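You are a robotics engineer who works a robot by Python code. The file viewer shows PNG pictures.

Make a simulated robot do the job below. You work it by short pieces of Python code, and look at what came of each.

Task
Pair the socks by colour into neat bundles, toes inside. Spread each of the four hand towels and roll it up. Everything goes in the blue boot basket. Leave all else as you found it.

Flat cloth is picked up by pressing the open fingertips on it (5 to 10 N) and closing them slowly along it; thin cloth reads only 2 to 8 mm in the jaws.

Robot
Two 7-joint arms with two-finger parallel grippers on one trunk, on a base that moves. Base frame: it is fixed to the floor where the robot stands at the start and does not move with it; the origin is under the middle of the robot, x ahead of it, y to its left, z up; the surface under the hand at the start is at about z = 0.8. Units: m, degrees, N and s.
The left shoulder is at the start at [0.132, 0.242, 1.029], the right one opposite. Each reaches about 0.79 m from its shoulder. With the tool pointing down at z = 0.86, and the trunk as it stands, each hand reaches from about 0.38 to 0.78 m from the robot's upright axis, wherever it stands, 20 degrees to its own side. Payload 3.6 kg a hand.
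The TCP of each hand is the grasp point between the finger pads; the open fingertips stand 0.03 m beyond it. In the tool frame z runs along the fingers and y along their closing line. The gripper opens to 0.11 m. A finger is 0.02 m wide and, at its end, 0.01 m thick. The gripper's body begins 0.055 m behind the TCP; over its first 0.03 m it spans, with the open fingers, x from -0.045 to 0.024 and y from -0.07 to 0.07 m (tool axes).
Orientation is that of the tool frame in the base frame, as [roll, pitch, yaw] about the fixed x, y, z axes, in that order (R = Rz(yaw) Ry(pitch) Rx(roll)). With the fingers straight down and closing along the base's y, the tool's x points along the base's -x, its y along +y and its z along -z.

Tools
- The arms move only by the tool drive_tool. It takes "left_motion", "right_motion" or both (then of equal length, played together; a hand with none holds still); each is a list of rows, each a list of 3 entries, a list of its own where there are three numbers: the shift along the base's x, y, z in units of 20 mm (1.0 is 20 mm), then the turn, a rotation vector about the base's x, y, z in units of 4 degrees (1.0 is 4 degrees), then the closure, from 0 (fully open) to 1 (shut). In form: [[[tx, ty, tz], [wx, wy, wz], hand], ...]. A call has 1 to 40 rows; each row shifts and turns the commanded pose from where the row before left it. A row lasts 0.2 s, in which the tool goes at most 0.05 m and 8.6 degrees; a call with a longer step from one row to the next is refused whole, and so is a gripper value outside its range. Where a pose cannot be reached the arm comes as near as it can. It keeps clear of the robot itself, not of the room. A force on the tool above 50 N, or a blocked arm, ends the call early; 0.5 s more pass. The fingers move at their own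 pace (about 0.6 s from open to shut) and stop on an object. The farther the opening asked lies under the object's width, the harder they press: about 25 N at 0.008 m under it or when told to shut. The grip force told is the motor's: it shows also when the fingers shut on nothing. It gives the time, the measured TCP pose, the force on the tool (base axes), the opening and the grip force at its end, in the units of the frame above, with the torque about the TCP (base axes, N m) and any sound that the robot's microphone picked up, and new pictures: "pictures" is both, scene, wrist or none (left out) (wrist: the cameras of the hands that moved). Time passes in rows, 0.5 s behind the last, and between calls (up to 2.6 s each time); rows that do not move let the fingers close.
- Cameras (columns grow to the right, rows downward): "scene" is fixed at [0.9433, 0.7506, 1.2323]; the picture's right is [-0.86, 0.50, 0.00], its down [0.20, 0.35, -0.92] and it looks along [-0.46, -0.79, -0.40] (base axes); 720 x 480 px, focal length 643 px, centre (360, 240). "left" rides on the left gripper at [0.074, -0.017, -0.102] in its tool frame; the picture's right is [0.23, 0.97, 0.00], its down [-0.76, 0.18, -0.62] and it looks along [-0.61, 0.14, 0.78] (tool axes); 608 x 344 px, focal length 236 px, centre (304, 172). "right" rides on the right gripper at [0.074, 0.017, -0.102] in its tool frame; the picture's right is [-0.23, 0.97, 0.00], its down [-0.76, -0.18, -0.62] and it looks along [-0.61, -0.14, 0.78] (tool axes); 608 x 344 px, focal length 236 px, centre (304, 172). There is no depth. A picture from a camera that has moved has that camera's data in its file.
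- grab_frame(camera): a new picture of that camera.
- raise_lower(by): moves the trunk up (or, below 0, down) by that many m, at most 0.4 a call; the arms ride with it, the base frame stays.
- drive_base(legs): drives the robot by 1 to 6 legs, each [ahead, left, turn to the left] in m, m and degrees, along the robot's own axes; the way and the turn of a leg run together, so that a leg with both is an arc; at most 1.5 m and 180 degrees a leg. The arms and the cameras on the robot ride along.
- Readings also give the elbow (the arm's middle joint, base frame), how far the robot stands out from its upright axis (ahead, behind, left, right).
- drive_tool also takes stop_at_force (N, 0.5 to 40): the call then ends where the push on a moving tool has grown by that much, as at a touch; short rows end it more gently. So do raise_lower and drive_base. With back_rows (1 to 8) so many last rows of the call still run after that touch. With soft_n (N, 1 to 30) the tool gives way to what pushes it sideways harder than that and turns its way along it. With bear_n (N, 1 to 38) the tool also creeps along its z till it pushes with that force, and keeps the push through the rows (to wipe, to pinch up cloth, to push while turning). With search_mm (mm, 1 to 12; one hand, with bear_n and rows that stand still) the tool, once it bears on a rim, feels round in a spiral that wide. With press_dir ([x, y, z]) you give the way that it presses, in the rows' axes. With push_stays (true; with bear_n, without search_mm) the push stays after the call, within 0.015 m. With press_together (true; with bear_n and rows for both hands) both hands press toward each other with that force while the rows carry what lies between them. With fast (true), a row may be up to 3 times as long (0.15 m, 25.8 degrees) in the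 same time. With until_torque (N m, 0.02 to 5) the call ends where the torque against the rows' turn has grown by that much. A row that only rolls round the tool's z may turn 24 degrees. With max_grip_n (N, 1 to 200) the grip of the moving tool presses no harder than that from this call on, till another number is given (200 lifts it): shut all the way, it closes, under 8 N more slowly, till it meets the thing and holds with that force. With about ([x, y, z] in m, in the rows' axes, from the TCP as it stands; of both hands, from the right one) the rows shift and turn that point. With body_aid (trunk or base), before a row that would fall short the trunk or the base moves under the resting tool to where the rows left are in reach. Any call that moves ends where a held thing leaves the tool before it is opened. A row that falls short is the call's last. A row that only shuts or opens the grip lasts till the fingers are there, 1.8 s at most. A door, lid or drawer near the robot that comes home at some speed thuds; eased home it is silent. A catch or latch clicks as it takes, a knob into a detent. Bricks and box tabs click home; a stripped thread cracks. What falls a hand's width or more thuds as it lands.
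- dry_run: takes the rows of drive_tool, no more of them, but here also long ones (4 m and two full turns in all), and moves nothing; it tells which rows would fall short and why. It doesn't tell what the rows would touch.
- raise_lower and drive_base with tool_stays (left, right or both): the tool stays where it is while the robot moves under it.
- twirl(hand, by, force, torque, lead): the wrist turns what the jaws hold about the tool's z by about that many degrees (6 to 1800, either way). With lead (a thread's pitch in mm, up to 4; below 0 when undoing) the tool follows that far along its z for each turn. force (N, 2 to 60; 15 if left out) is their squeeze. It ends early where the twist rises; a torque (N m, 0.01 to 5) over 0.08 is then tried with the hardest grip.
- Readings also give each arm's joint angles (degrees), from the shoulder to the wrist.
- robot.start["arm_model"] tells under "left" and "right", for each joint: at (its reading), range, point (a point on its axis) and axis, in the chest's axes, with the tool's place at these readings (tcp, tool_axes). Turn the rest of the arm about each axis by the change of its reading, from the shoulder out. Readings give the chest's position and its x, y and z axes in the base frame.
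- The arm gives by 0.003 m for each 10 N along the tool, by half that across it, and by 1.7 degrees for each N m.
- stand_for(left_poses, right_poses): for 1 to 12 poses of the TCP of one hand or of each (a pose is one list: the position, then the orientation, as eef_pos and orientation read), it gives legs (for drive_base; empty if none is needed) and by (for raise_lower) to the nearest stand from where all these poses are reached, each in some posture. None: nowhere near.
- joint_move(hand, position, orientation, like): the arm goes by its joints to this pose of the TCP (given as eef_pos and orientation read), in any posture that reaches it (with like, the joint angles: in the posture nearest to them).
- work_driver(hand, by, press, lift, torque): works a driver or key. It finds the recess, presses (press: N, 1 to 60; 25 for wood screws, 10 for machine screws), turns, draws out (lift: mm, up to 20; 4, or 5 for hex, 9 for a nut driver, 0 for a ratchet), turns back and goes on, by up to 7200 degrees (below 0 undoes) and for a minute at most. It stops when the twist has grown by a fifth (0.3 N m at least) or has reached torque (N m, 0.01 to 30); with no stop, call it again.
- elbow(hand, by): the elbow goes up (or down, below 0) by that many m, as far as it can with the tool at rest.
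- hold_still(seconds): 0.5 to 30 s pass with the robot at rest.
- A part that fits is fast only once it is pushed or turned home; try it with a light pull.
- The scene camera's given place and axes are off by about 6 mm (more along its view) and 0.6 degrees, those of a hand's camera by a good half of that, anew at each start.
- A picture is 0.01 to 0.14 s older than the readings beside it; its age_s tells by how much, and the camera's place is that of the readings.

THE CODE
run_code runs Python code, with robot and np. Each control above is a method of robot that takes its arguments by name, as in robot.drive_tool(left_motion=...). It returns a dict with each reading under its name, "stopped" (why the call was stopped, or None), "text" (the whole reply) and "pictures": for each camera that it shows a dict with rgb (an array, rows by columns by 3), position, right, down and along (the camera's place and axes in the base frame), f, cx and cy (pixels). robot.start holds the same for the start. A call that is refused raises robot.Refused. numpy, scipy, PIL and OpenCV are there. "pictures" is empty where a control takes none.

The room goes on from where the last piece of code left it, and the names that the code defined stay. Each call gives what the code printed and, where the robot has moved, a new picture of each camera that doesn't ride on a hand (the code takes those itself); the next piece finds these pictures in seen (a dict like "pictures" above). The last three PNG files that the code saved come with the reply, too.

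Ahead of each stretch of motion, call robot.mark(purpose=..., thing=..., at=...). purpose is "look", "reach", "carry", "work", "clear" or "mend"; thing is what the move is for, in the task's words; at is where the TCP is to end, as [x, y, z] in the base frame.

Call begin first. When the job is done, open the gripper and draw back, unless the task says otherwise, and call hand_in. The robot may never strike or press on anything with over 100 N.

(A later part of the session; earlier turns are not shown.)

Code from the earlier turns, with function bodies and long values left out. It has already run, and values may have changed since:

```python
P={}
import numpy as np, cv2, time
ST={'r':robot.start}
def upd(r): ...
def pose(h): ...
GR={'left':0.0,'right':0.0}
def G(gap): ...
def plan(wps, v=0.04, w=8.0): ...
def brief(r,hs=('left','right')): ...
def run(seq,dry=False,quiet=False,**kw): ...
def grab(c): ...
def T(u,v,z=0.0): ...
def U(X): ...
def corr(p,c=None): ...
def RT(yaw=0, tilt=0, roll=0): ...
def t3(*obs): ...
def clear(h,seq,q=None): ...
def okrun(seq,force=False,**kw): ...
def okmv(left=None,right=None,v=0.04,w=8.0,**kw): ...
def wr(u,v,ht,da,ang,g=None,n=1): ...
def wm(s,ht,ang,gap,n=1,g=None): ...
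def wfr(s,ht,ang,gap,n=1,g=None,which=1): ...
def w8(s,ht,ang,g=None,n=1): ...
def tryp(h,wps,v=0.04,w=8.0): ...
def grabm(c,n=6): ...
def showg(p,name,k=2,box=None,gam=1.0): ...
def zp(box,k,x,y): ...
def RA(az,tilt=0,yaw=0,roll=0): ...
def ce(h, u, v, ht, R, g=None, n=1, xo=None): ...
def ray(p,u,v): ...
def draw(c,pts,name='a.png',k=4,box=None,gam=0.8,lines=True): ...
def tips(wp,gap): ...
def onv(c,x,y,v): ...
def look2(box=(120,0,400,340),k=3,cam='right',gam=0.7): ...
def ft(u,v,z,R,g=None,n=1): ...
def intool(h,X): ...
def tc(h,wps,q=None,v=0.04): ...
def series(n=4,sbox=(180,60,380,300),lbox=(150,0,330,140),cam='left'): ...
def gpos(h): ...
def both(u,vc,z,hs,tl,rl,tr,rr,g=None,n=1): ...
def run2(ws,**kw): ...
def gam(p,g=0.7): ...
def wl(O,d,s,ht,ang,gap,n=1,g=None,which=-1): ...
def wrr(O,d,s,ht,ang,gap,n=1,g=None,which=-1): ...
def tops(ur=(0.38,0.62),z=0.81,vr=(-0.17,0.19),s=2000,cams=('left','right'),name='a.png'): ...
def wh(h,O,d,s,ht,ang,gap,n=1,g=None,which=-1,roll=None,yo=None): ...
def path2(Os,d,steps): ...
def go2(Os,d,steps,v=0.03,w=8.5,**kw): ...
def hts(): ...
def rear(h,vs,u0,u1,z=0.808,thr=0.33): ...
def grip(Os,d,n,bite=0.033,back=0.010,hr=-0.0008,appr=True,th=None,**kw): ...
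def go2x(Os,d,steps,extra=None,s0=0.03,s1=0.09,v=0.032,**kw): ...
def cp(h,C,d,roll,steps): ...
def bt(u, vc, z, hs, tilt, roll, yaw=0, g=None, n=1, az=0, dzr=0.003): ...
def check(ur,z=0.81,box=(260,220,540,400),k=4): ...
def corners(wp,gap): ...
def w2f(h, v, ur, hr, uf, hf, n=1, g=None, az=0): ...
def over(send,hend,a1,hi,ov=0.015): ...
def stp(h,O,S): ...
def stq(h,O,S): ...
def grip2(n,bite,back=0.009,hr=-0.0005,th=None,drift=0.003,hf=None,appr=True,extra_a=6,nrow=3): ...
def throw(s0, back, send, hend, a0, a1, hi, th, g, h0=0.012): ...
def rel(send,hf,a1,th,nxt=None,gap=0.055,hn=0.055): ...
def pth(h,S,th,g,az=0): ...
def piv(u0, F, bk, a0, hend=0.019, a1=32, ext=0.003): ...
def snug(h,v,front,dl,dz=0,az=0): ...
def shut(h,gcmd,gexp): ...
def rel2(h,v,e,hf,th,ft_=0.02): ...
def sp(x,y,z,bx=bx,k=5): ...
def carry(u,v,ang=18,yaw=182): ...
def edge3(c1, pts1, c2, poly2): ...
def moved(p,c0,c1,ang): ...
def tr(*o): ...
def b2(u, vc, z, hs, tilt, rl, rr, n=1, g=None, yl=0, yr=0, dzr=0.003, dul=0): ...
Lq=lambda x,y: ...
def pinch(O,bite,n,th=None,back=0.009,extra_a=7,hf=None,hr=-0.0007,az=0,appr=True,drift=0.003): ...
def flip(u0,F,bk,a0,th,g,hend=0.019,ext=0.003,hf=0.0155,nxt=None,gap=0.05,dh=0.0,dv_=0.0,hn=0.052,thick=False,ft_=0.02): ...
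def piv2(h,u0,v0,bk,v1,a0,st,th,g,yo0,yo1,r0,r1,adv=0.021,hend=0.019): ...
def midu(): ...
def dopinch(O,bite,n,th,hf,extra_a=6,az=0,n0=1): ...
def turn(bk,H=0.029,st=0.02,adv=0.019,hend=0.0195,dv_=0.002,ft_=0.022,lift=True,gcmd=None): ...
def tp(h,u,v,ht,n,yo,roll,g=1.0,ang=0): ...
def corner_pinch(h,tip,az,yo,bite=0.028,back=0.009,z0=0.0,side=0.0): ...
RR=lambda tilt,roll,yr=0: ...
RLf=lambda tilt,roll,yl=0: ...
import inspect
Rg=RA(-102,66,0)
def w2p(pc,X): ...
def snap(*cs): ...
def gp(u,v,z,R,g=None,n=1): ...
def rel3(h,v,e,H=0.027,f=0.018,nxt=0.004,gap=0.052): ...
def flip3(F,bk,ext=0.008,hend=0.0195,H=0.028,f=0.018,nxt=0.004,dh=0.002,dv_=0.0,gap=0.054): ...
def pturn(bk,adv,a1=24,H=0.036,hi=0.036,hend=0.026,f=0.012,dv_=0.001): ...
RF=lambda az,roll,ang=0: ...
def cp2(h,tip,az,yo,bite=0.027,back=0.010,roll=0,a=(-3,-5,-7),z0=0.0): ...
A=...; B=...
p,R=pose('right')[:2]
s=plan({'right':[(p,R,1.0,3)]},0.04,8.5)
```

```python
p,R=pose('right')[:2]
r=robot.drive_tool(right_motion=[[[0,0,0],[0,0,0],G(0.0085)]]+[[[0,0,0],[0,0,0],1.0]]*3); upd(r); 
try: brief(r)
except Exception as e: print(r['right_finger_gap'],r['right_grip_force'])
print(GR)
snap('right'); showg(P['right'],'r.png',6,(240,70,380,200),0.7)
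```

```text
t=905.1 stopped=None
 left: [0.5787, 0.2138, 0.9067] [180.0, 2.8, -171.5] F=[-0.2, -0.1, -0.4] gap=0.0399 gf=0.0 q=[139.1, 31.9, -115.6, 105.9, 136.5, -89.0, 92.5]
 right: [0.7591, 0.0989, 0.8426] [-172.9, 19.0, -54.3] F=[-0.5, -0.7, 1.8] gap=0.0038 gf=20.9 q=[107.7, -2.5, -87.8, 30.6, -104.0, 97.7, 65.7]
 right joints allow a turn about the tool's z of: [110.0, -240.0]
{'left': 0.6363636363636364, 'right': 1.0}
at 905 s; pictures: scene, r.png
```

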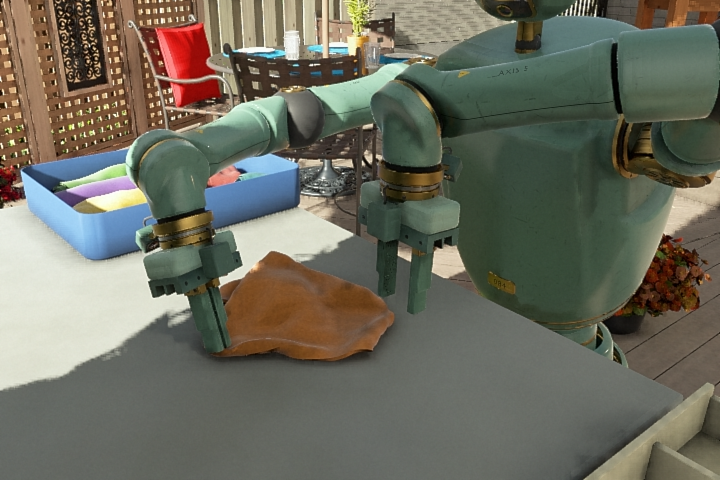

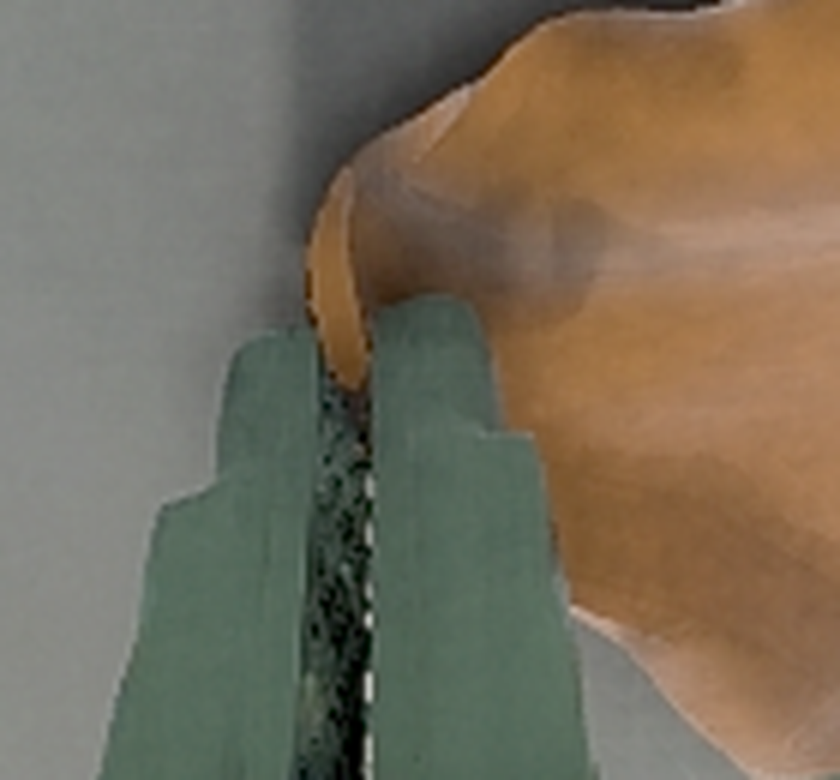

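```python
p,R=pose('right')[:2]; pc=corr(P['right']); o=R.inv().apply(pc['position']-p); d=R.inv().apply(ray(pc,298.7,135)); print('C in tool',(o-d*o[1]/d[1]).round(4))
Rr=[ft(0.755,-0.005,0.87,RT(117,2,21),1.0,4),ft(0.71,-0.025,1.04,RT(113,12,25),1.0,5),ft(0.66,-0.04,1.21,RT(110,22,30),1.0,5),ft(0.635,-0.045,1.30,RT(108,27,32),1.0,4)]
L=[ft(0.60,0.16,0.92,RT(-25,0,-8),G(0.04),4),ft(0.595,0.19,0.98,RLf(0,28,32),G(0.04),5),ft(0.595,0.17,1.04,RLf(0,52,6),G(0.04),5),ft(0.60,0.13,1.06,RA(-100,66,0),G(0.04),4)]
tc('left',L); tc('right',Rr)
robot.mark(purpose='work',thing='orange towel: lift it by a corner',at=Rr[-1][0].round(3).tolist())
r=okmv(left=L,right=Rr,v=0.04,w=8.5)
if r:
    snap('scene','left','right'); showg(P['scene'],'s.png',3,(160,0,420,380),0.7); showg(P['left'],'l.png',2,None,0.7); showg(P['right'],'r.png',2,None,0.7)
```

```text
C in tool [0.0047 0.     0.0223]
{'table': 0.125, 'basket': 0.502, 'tray': 0.054} ez 0.974 q [  90.   46.  -37.   93.  164. -105.  -11.] err 0.0
{'table': 0.167, 'basket': 0.139, 'tray': 0.438} ez 1.027 q [ 155.   14.  -75.   54. -106.  115.   97.] err 0.0
left clear {'table': np.float64(0.125), 'basket': np.float64(0.502), 'tray': np.float64(0.054)} elbow zmin 0.974
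right clear {'table': np.float64(0.167), 'basket': np.float64(0.139), 'tray': np.float64(0.438)} elbow zmin 1.027
DRY 18 every row is in reach
t=909.2 stopped=None
 left: [0.5746, 0.2468, 1.0721] [-179.9, 66.2, 88.6] F=[-1.2, -1.4, -1.2] gap=0.0399 gf=0.1 q=[89.2, 45.1, -35.8, 92.6, 163.8, -105.9, -10.5]
 right: [0.6223, 0.0346, 1.3192] [-145.4, 22.3, -64.2] F=[0.2, -0.9, 0.0] gap=0.0036 gf=20.3 q=[155.0, 14.6, -75.4, 55.1, -105.3, 114.9, 97.1]
 left joints allow a turn about the tool's z of: [190.0, -180.0] | right joints allow a turn about the tool's z of: [80.0, -270.0]
at 909 s; pictures: scene, s.png, l.png, r.png
```

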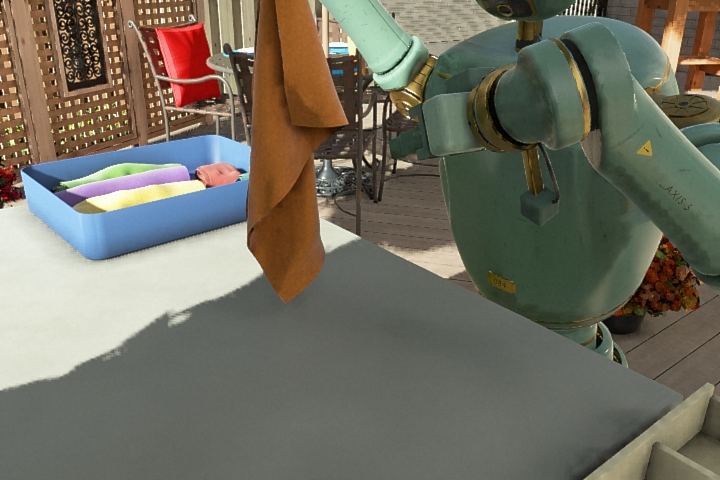

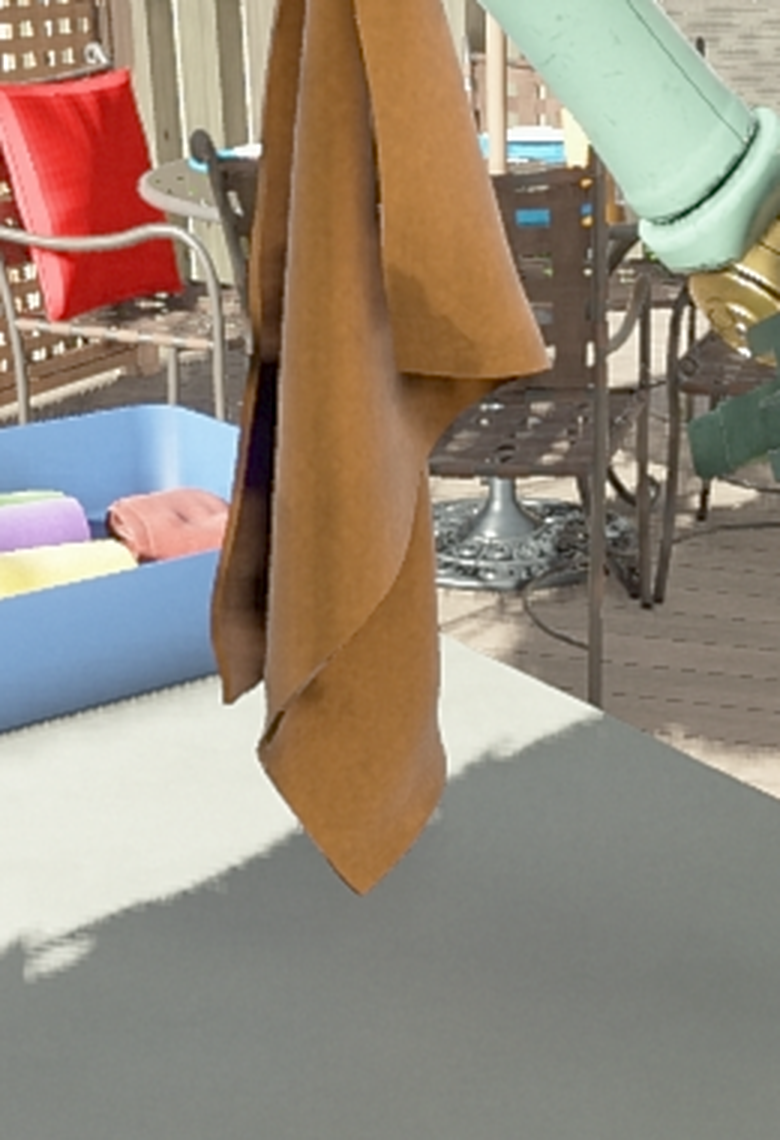

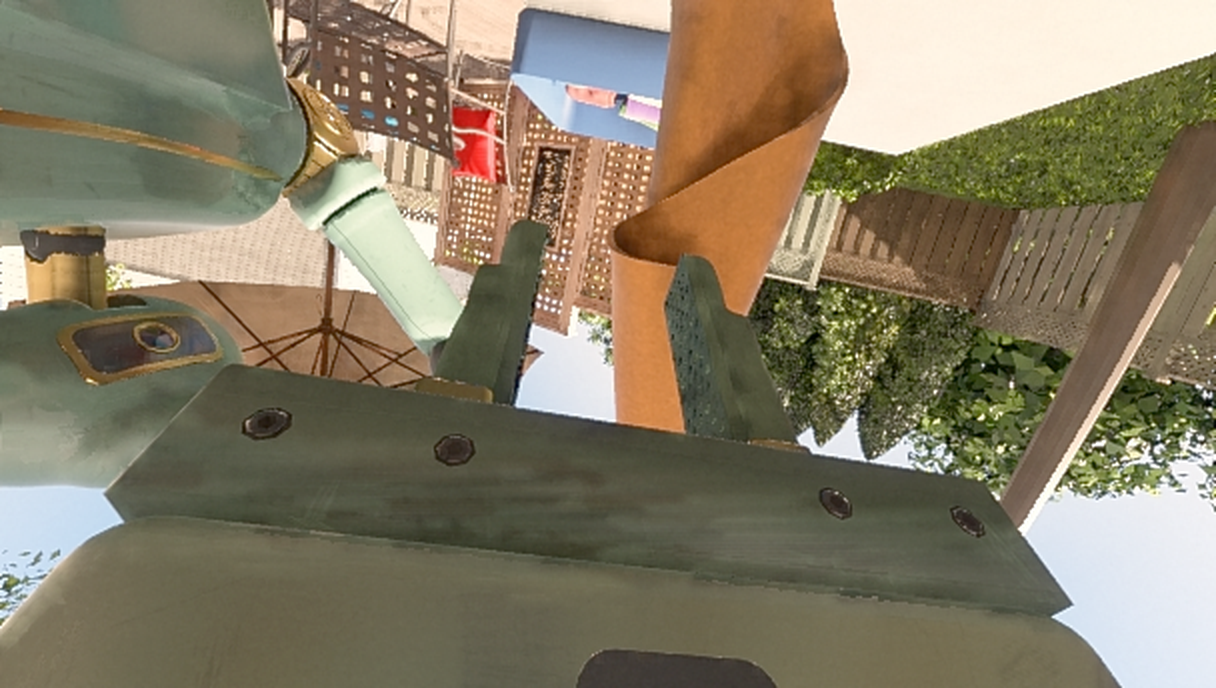

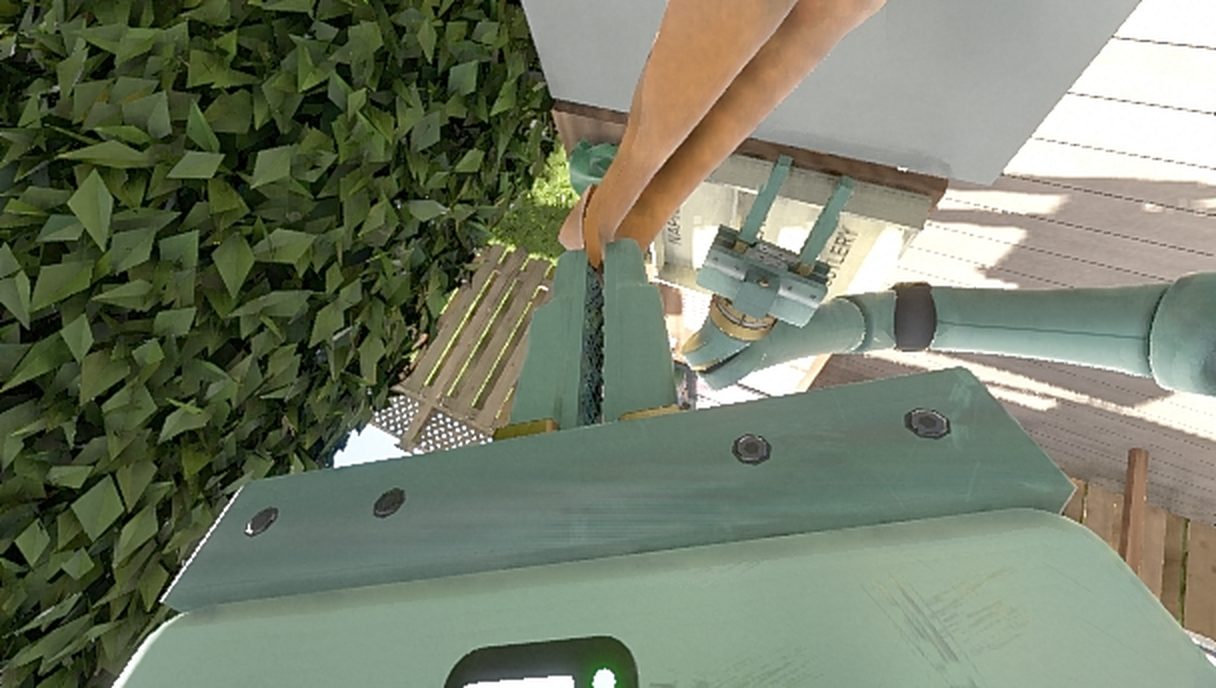

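```python
P['left']=grabm('left',3); P['scene']=grabm('scene',3)
showg(P['left'],'l.png',7,(290,60,430,200),0.6); showg(P['scene'],'s.png',8,(250,40,370,170),0.6)
print('fold',t3(('left',306,120),('scene',342.7,123.3)))
pc=corr(P['left']); o=U(pc['position']); d1=U(ray(pc,312,127)); d2=U(ray(pc,338,133)); n=np.cross(d1,d2)
pcs=corr(P['scene']); os_=U(pcs['position'])
for x,y in ((292.7,124),(310,125),(326,125)):
    d=U(ray(pcs,x,y)); t=(o-os_)@n/(d@n); X=os_+t*d; print(X.round(3),w2p(pc,T(*X)).round(1))
for v in (-0.04,-0.02,0,0.02): X=onv('scene',292.7,124,v); print(X,w2p(pc,T(*X)).round(1))
```

```text
fold (array([0.5931, 0.0122, 1.0571]), np.float64(0.0032))
[ 0.645 -0.013  1.062] [346.7 135. ]
[6.300e-01 1.000e-03 1.061e+00] [335.6 132.4]
[0.614 0.01  1.061] [322.1 129.3]
[ 0.627 -0.04   1.055] [332.4 125.6]
[ 0.64 -0.02  1.06] [342.4 132. ]
[0.653 0.    1.066] [353.6 140.2]
[0.666 0.02  1.071] [366.7 148.7]
at 913 s; pictures: l.png, s.png
```

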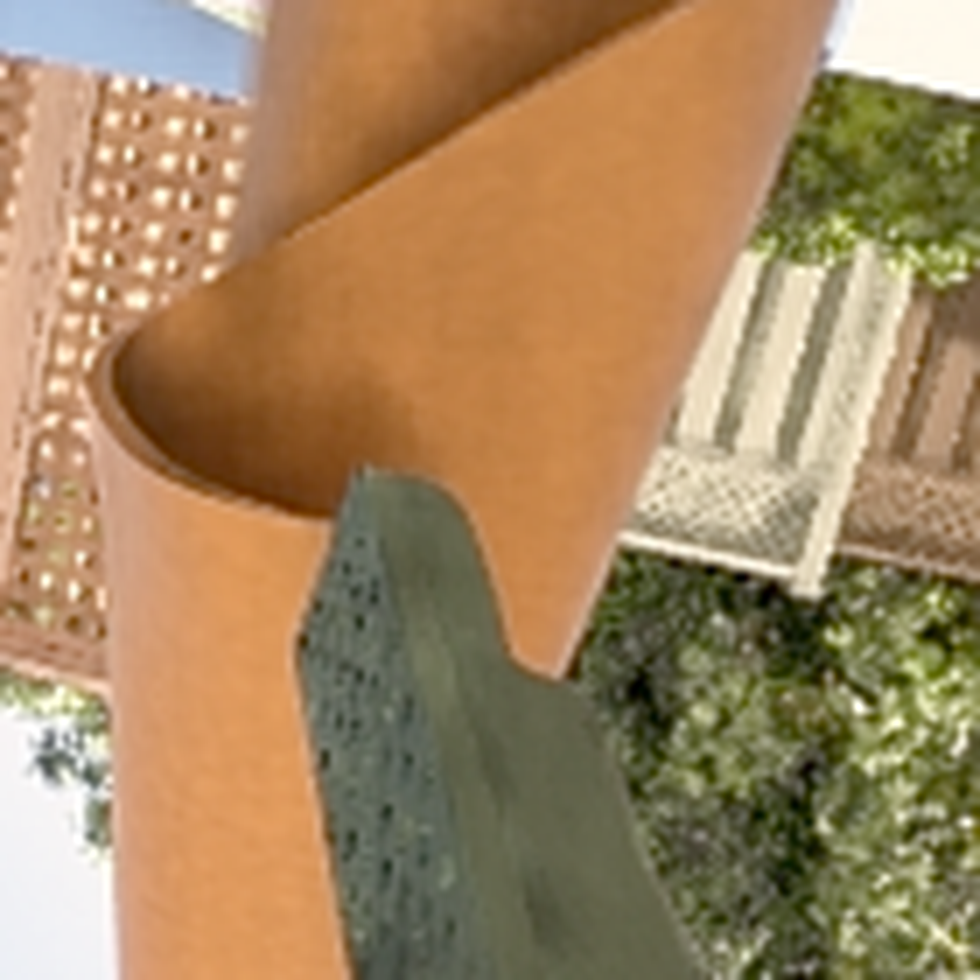

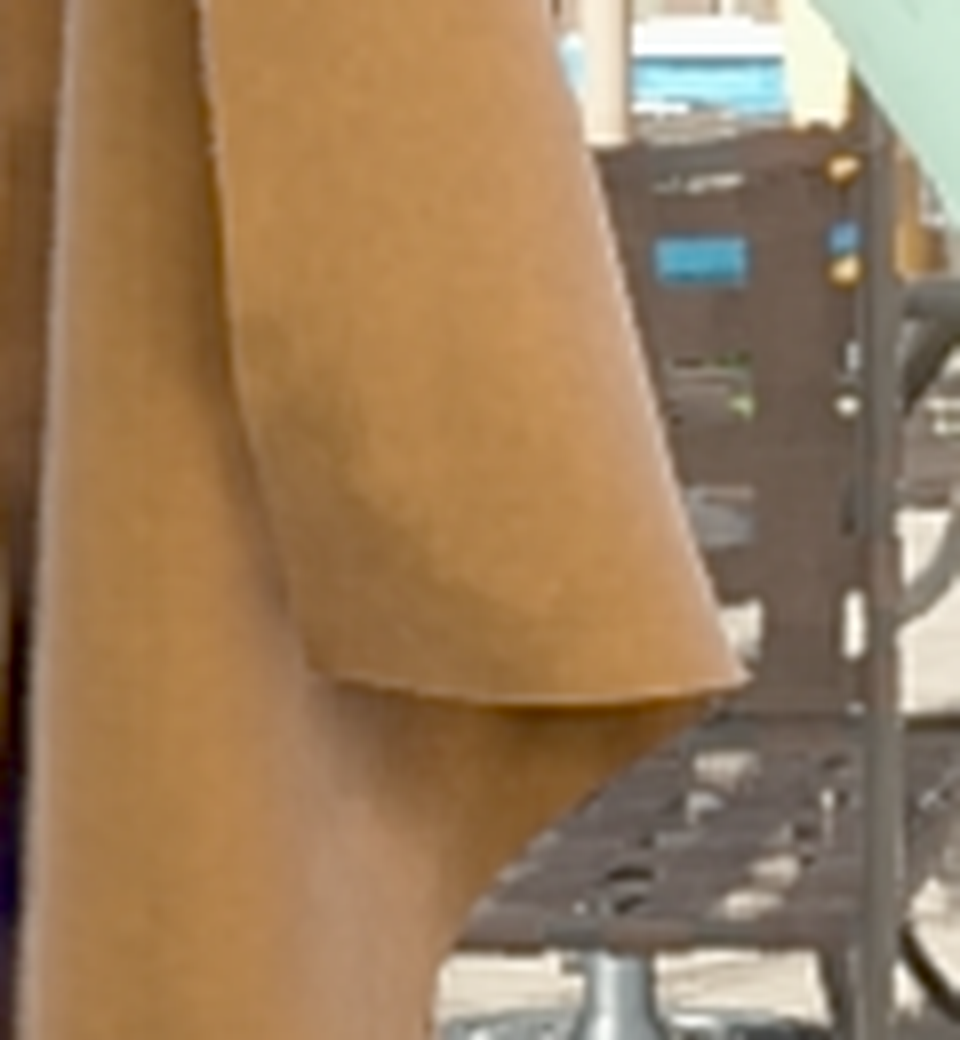

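```python
Rr=[ft(0.634,-0.043,1.30,RT(140,29,25),1.0,5),ft(0.633,-0.041,1.30,RT(175,30,18),1.0,5),ft(0.632,-0.04,1.30,RT(208,30,13),1.0,6)]
L=[ft(0.60,0.11,1.05,RA(-100,66,0),G(0.038),5),ft(0.602,0.085,1.04,RA(-101,66,0),G(0.036),5),ft(0.604,0.06,1.03,Rg,G(0.034),6)]
tc('left',L); tc('right',Rr)
robot.mark(purpose='reach',thing='orange towel, second corner',at=T(0.62,0.0,1.07).round(3).tolist())
r=okmv(left=L,right=Rr,v=0.04,w=8.5)
if r:
    snap('scene','left','right'); showg(P['scene'],'s.png',5,(210,0,400,220),0.6); showg(P['left'],'l.png',4,(200,30,450,220),0.7)
```

```text
{'table': 0.092, 'basket': 0.583, 'tray': 0.03} ez 0.95 q [ 87.  36. -38.  95. 153. -99. -12.] err 0.0
{'table': 0.24, 'basket': 0.201, 'tray': 0.634} ez 1.259 q [ 165.    2.  -95.   40. -105.  125.  -23.] err 0.0
left clear {'table': np.float64(0.092), 'basket': np.float64(0.583), 'tray': np.float64(0.03)} elbow zmin 0.95
right clear {'table': np.float64(0.24), 'basket': np.float64(0.201), 'tray': np.float64(0.634)} elbow zmin 1.259
DRY 16 every row is in reach
t=916.4 stopped=None
 left: [0.5893, 0.1756, 1.042] [-179.7, 65.7, 86.6] F=[-1.3, -1.1, -1.1] gap=0.0338 gf=0.0 q=[87.1, 36.2, -38.7, 94.6, 153.3, -99.1, -11.9]
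 right: [0.6175, 0.0459, 1.3248] [178.3, -32.2, 33.8] F=[0.3, -0.9, 0.3] gap=0.0036 gf=20.1 q=[165.6, 1.9, -95.1, 39.4, -104.0, 124.7, -23.8]
 left joints allow a turn about the tool's z of: [210.0, -200.0] | right joints allow a turn about the tool's z of: [200.0, -140.0]
at 917 s; pictures: scene, s.png, l.png
```

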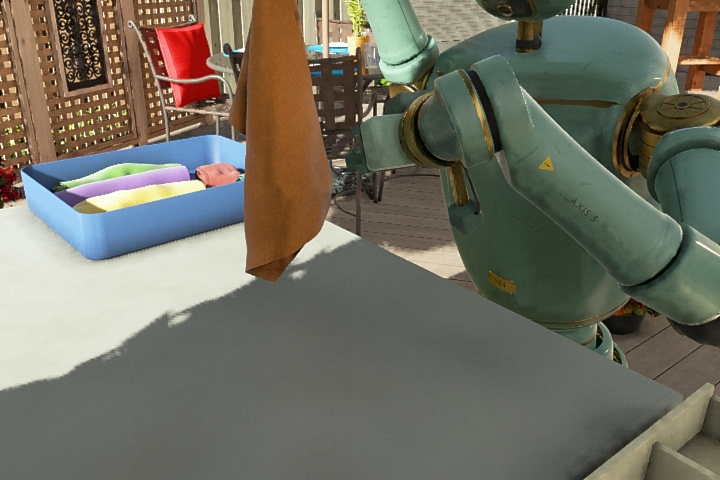

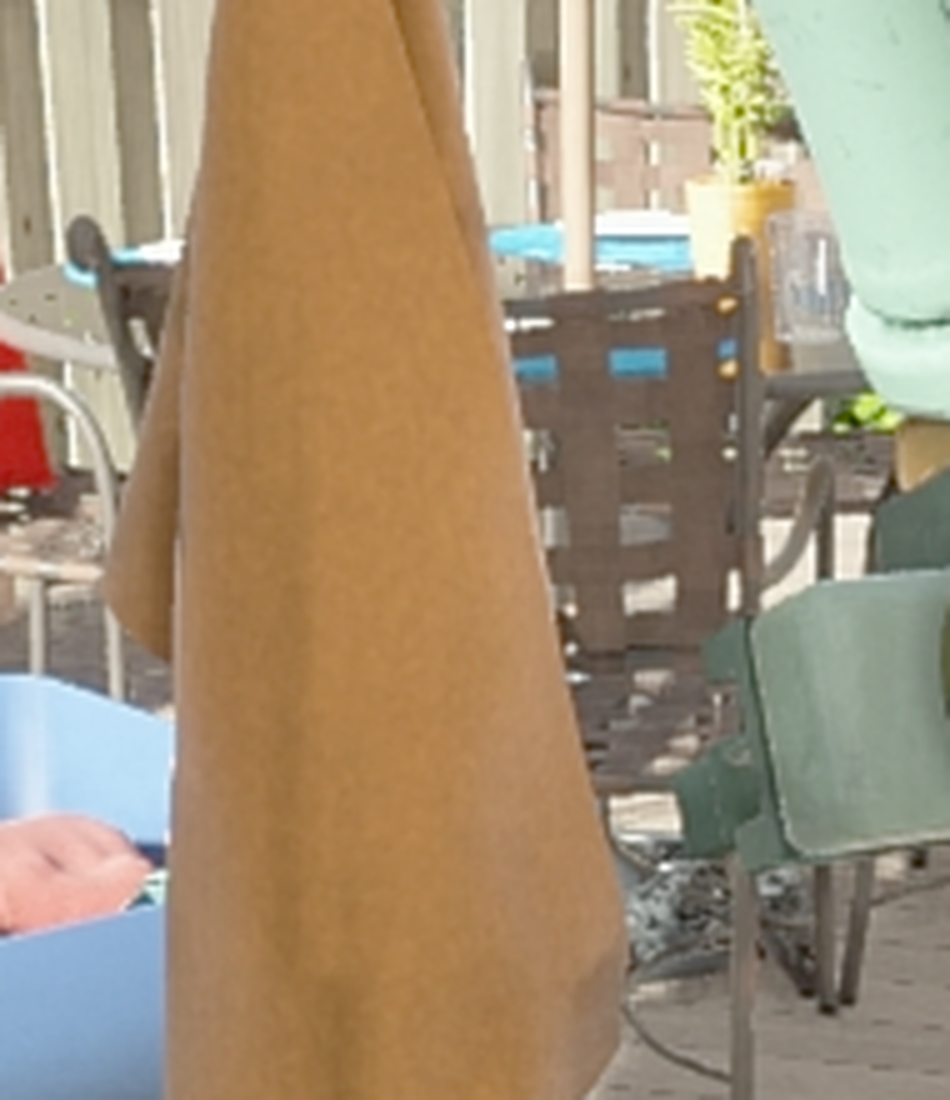

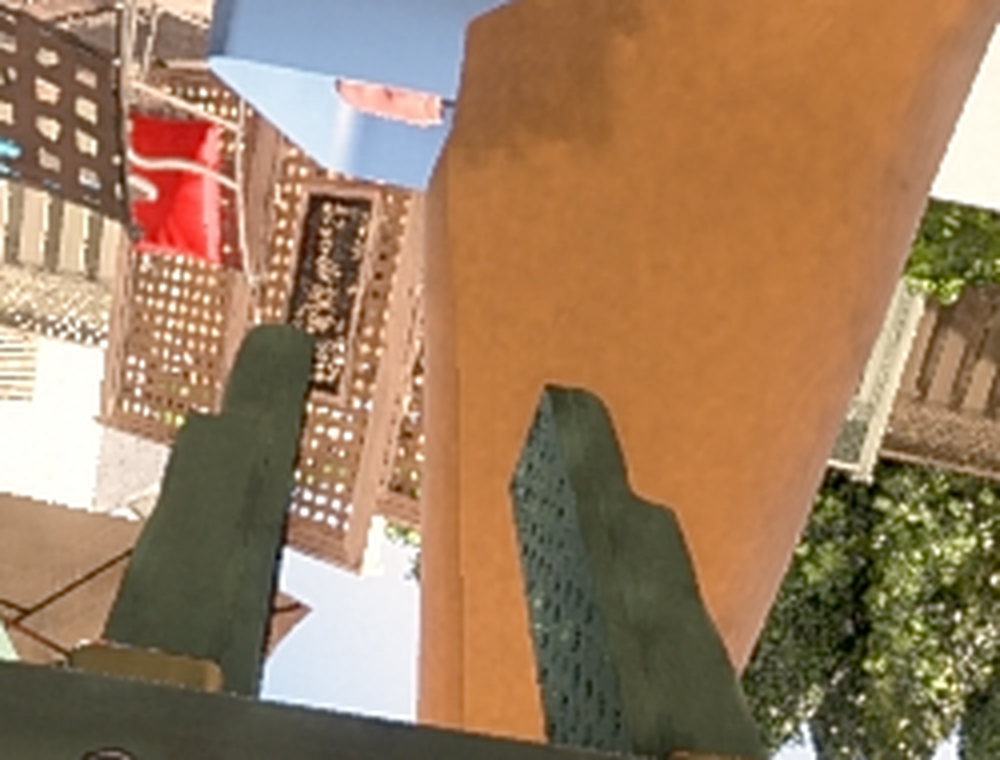

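```python
r=okmv(right=[ft(0.633,-0.041,1.30,RT(170,30,14),1.0,6)],v=0.04,w=8.5)
if r:
    snap('scene','left','right'); showg(P['scene'],'s.png',5,(210,0,400,220),0.6); showg(P['left'],'l.png',4,(200,30,450,220),0.7)
```

```text
right clear {'table': np.float64(0.24), 'basket': np.float64(0.201), 'tray': np.float64(0.634)} elbow zmin 1.285
DRY 6 every row is in reach
t=921.0 stopped=None
 right: [0.6181, 0.0463, 1.3255] [-159.3, -25.9, -9.8] F=[0.2, -0.7, 0.2] gap=0.0036 gf=20.1 q=[165.0, 2.2, -93.2, 39.8, -105.7, 124.8, 14.9]
 right joints allow a turn about the tool's z of: [160.0, -180.0]
at 921 s; pictures: scene, s.png, l.png
```

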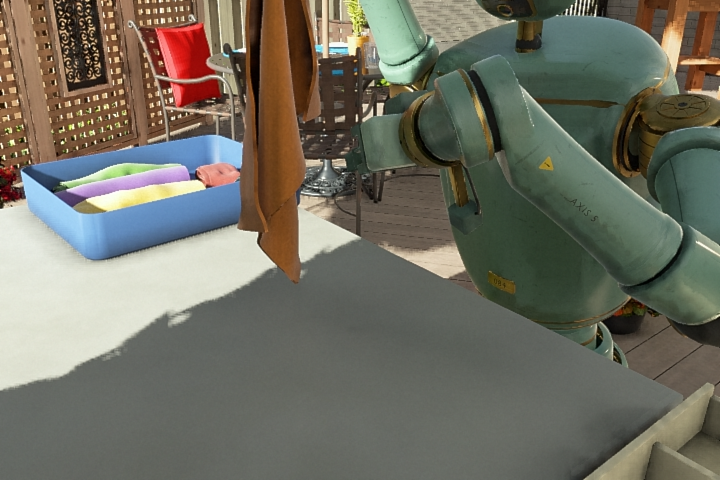

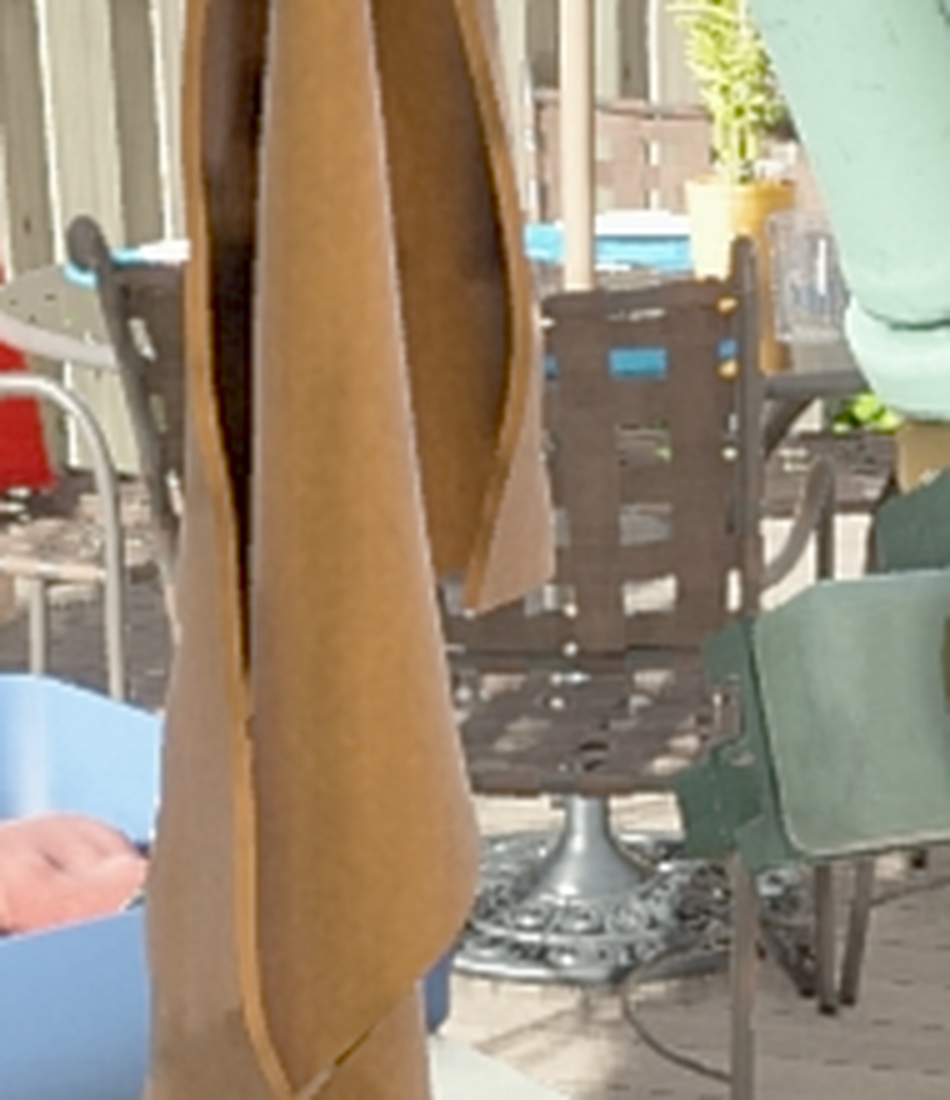

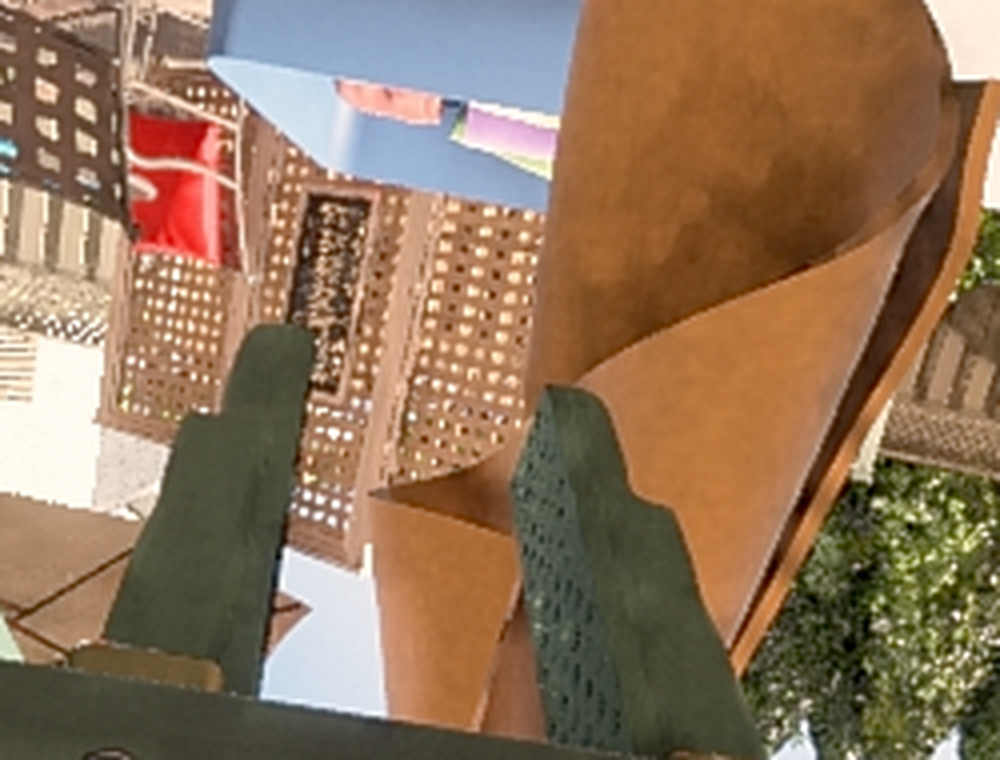

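```python
P['left']=grabm('left',2); P['scene']=grabm('scene',2)
showg(P['left'],'l.png',7,(270,90,410,220),0.6); showg(P['scene'],'s.png',8,(230,20,350,170),0.6)
print('C',t3(('left',333.7,166.3),('scene',304,122.4)))
```

```text
C (array([ 0.6311, -0.0116,  1.0609]), np.float64(0.0016))
at 924 s; pictures: l.png, s.png
```

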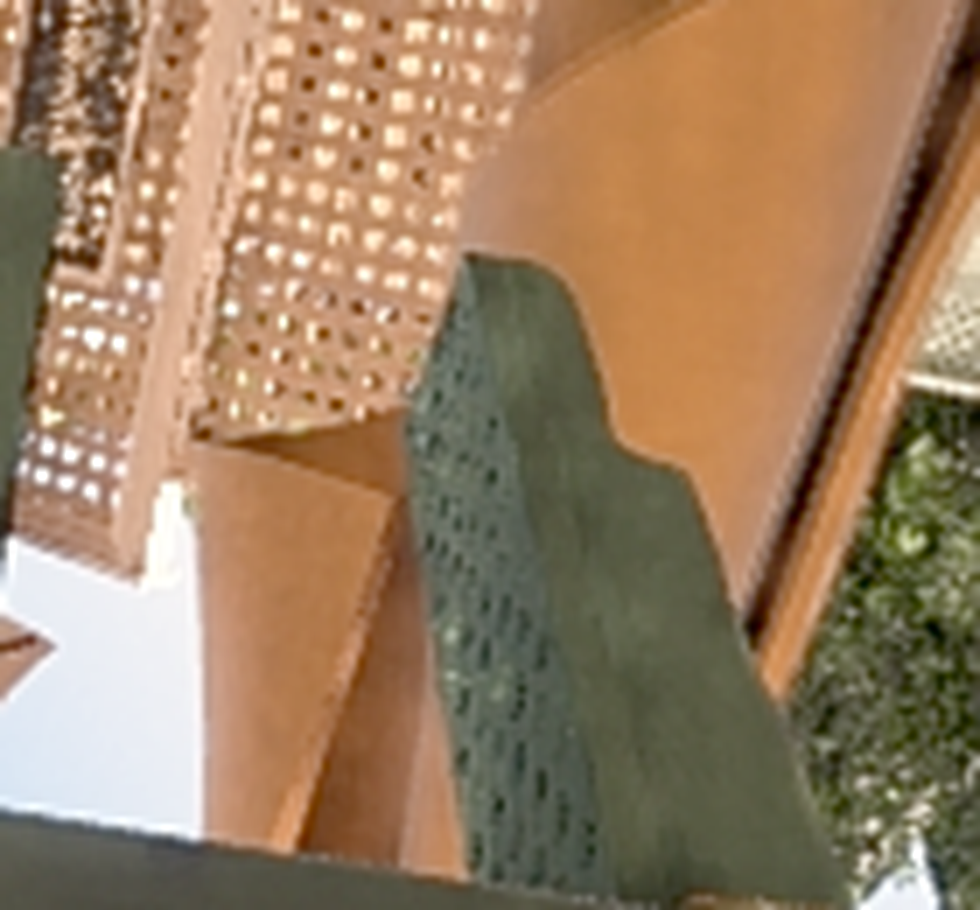

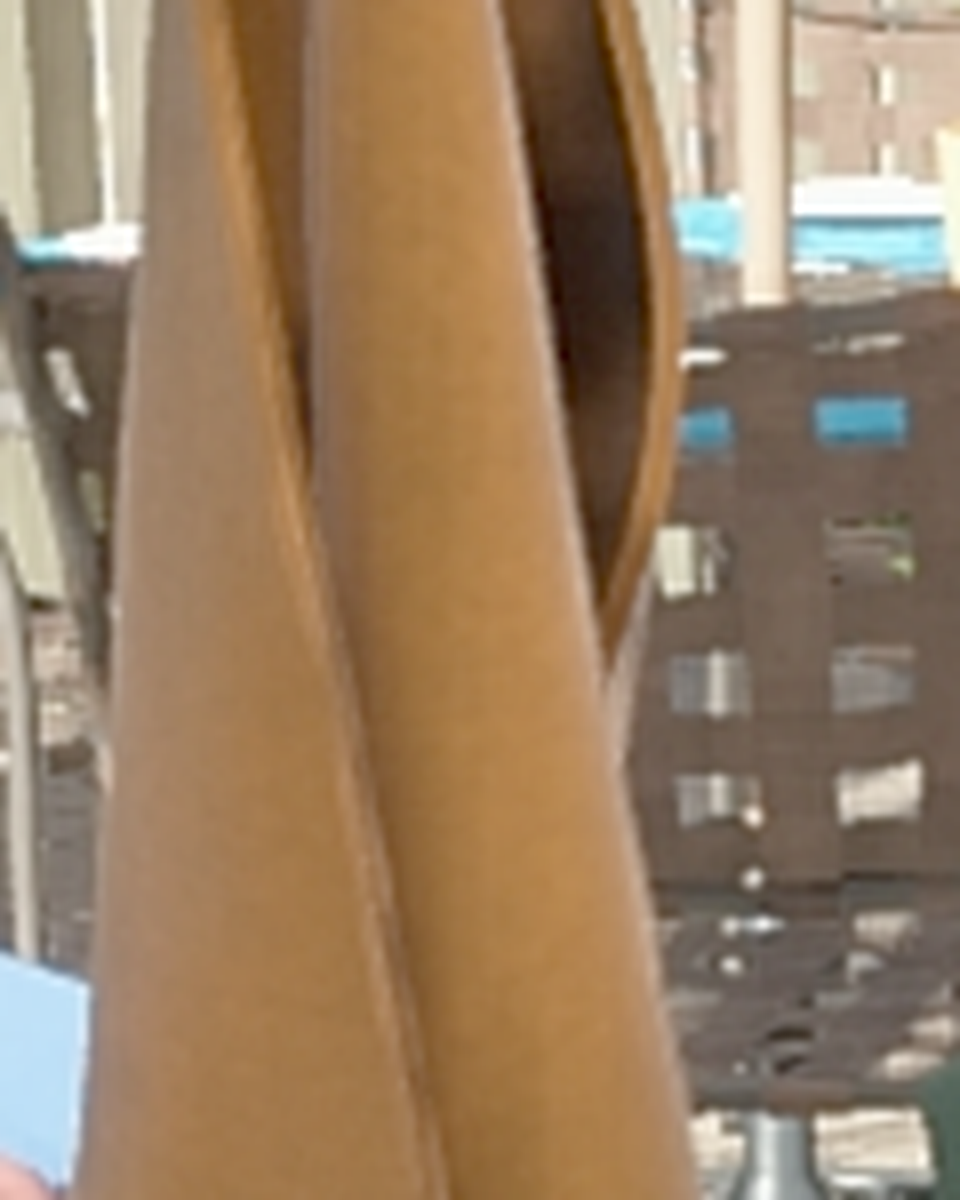

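```python
r=robot.hold_still(seconds=4); upd(r)
a=grab('scene'); r=robot.hold_still(seconds=0.7); upd(r)
P['left']=grabm('left',2); P['scene']=grabm('scene',2)
print(np.abs(cv2.GaussianBlur(a['rgb'].astype('f4'),(0,0),1.2)-cv2.GaussianBlur(P['scene']['rgb'].astype('f4'),(0,0),1.2))[0:300,220:340].max())
showg(P['left'],'l.png',7,(270,90,410,220),0.6); showg(P['scene'],'s.png',8,(230,20,350,170),0.6)
```

```text
187.01007
at 932 s; pictures: scene, l.png, s.png
```

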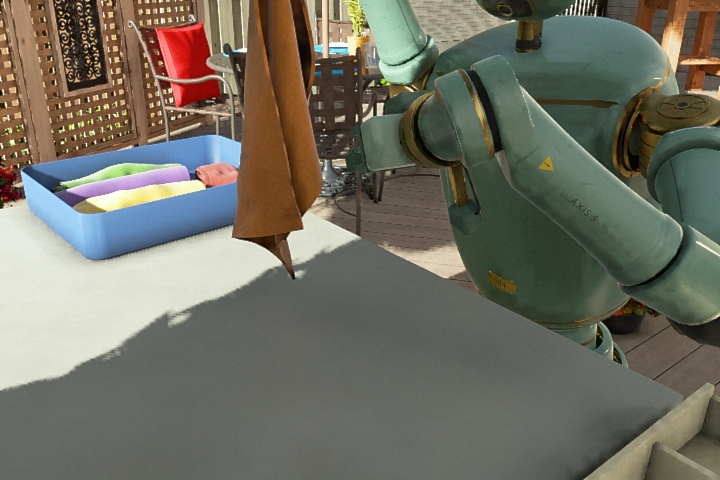

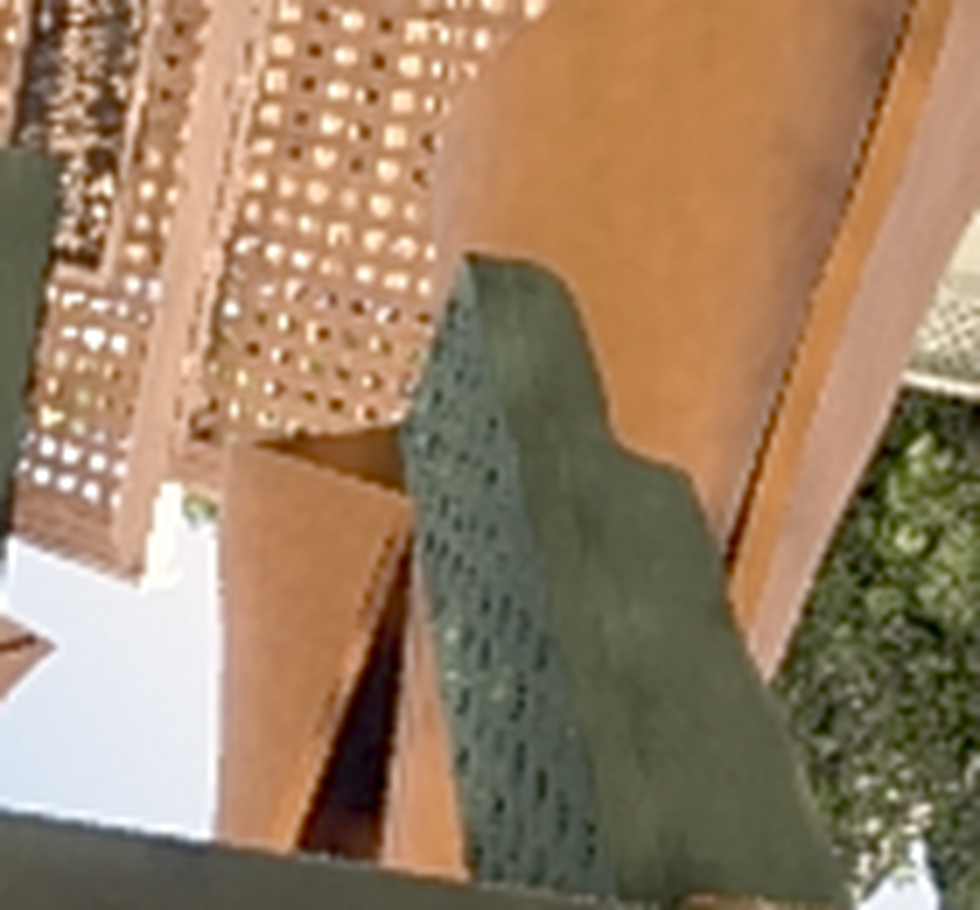

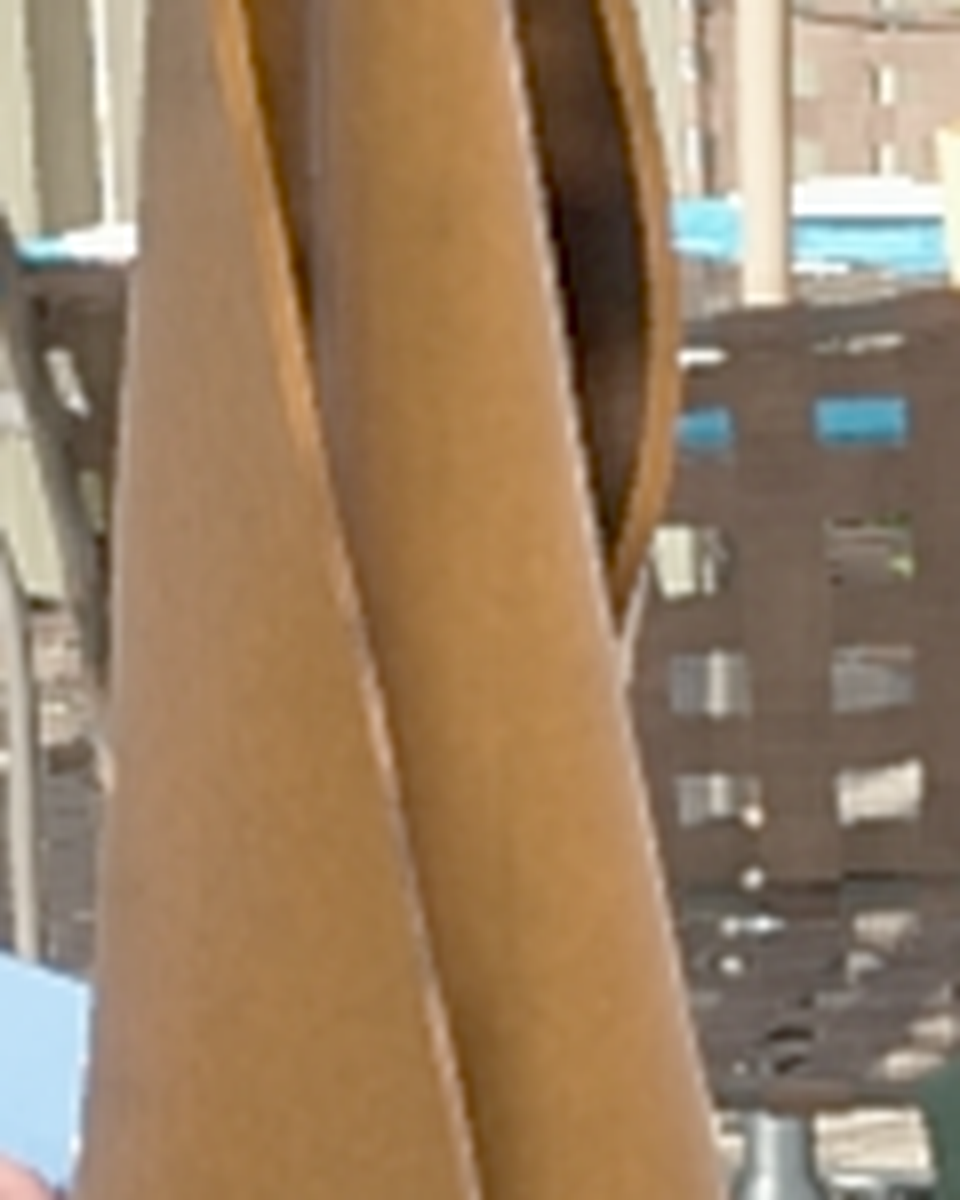

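```python
L=[ft(0.595,0.012,1.03,Rg,G(0.034),3),ft(0.596,-0.036,1.03,Rg,G(0.034),4),ft(0.620,-0.042,1.031,Rg,G(0.040),5)]
tc('left',L)
r=okmv(left=L,v=0.04,w=8.5)
if r:
    r=robot.hold_still(seconds=1.0); upd(r)
    snap('scene','left'); showg(P['scene'],'s.png',5,(210,0,400,220),0.6); showg(P['left'],'l.png',4,(200,60,450,240),0.7)
```

```text
{'table': 0.087, 'basket': 0.519, 'tray': 0.028} ez 0.947 q [ 91.  22. -43.  88. 141. -92. -11.] err 0.0
left clear {'table': np.float64(0.087), 'basket': np.float64(0.519), 'tray': np.float64(0.028)} elbow zmin 0.947
DRY 12 every row is in reach
t=934.3 stopped=None
 left: [0.6209, 0.0786, 1.0431] [-179.6, 66.2, 86.8] F=[-1.1, -1.0, -1.3] gap=0.0399 gf=0.1 q=[90.7, 21.7, -43.4, 88.3, 140.8, -91.9, -11.2]
 left joints allow a turn about the tool's z of: [210.0, -210.0]
at 936 s; pictures: scene, s.png, l.png
```

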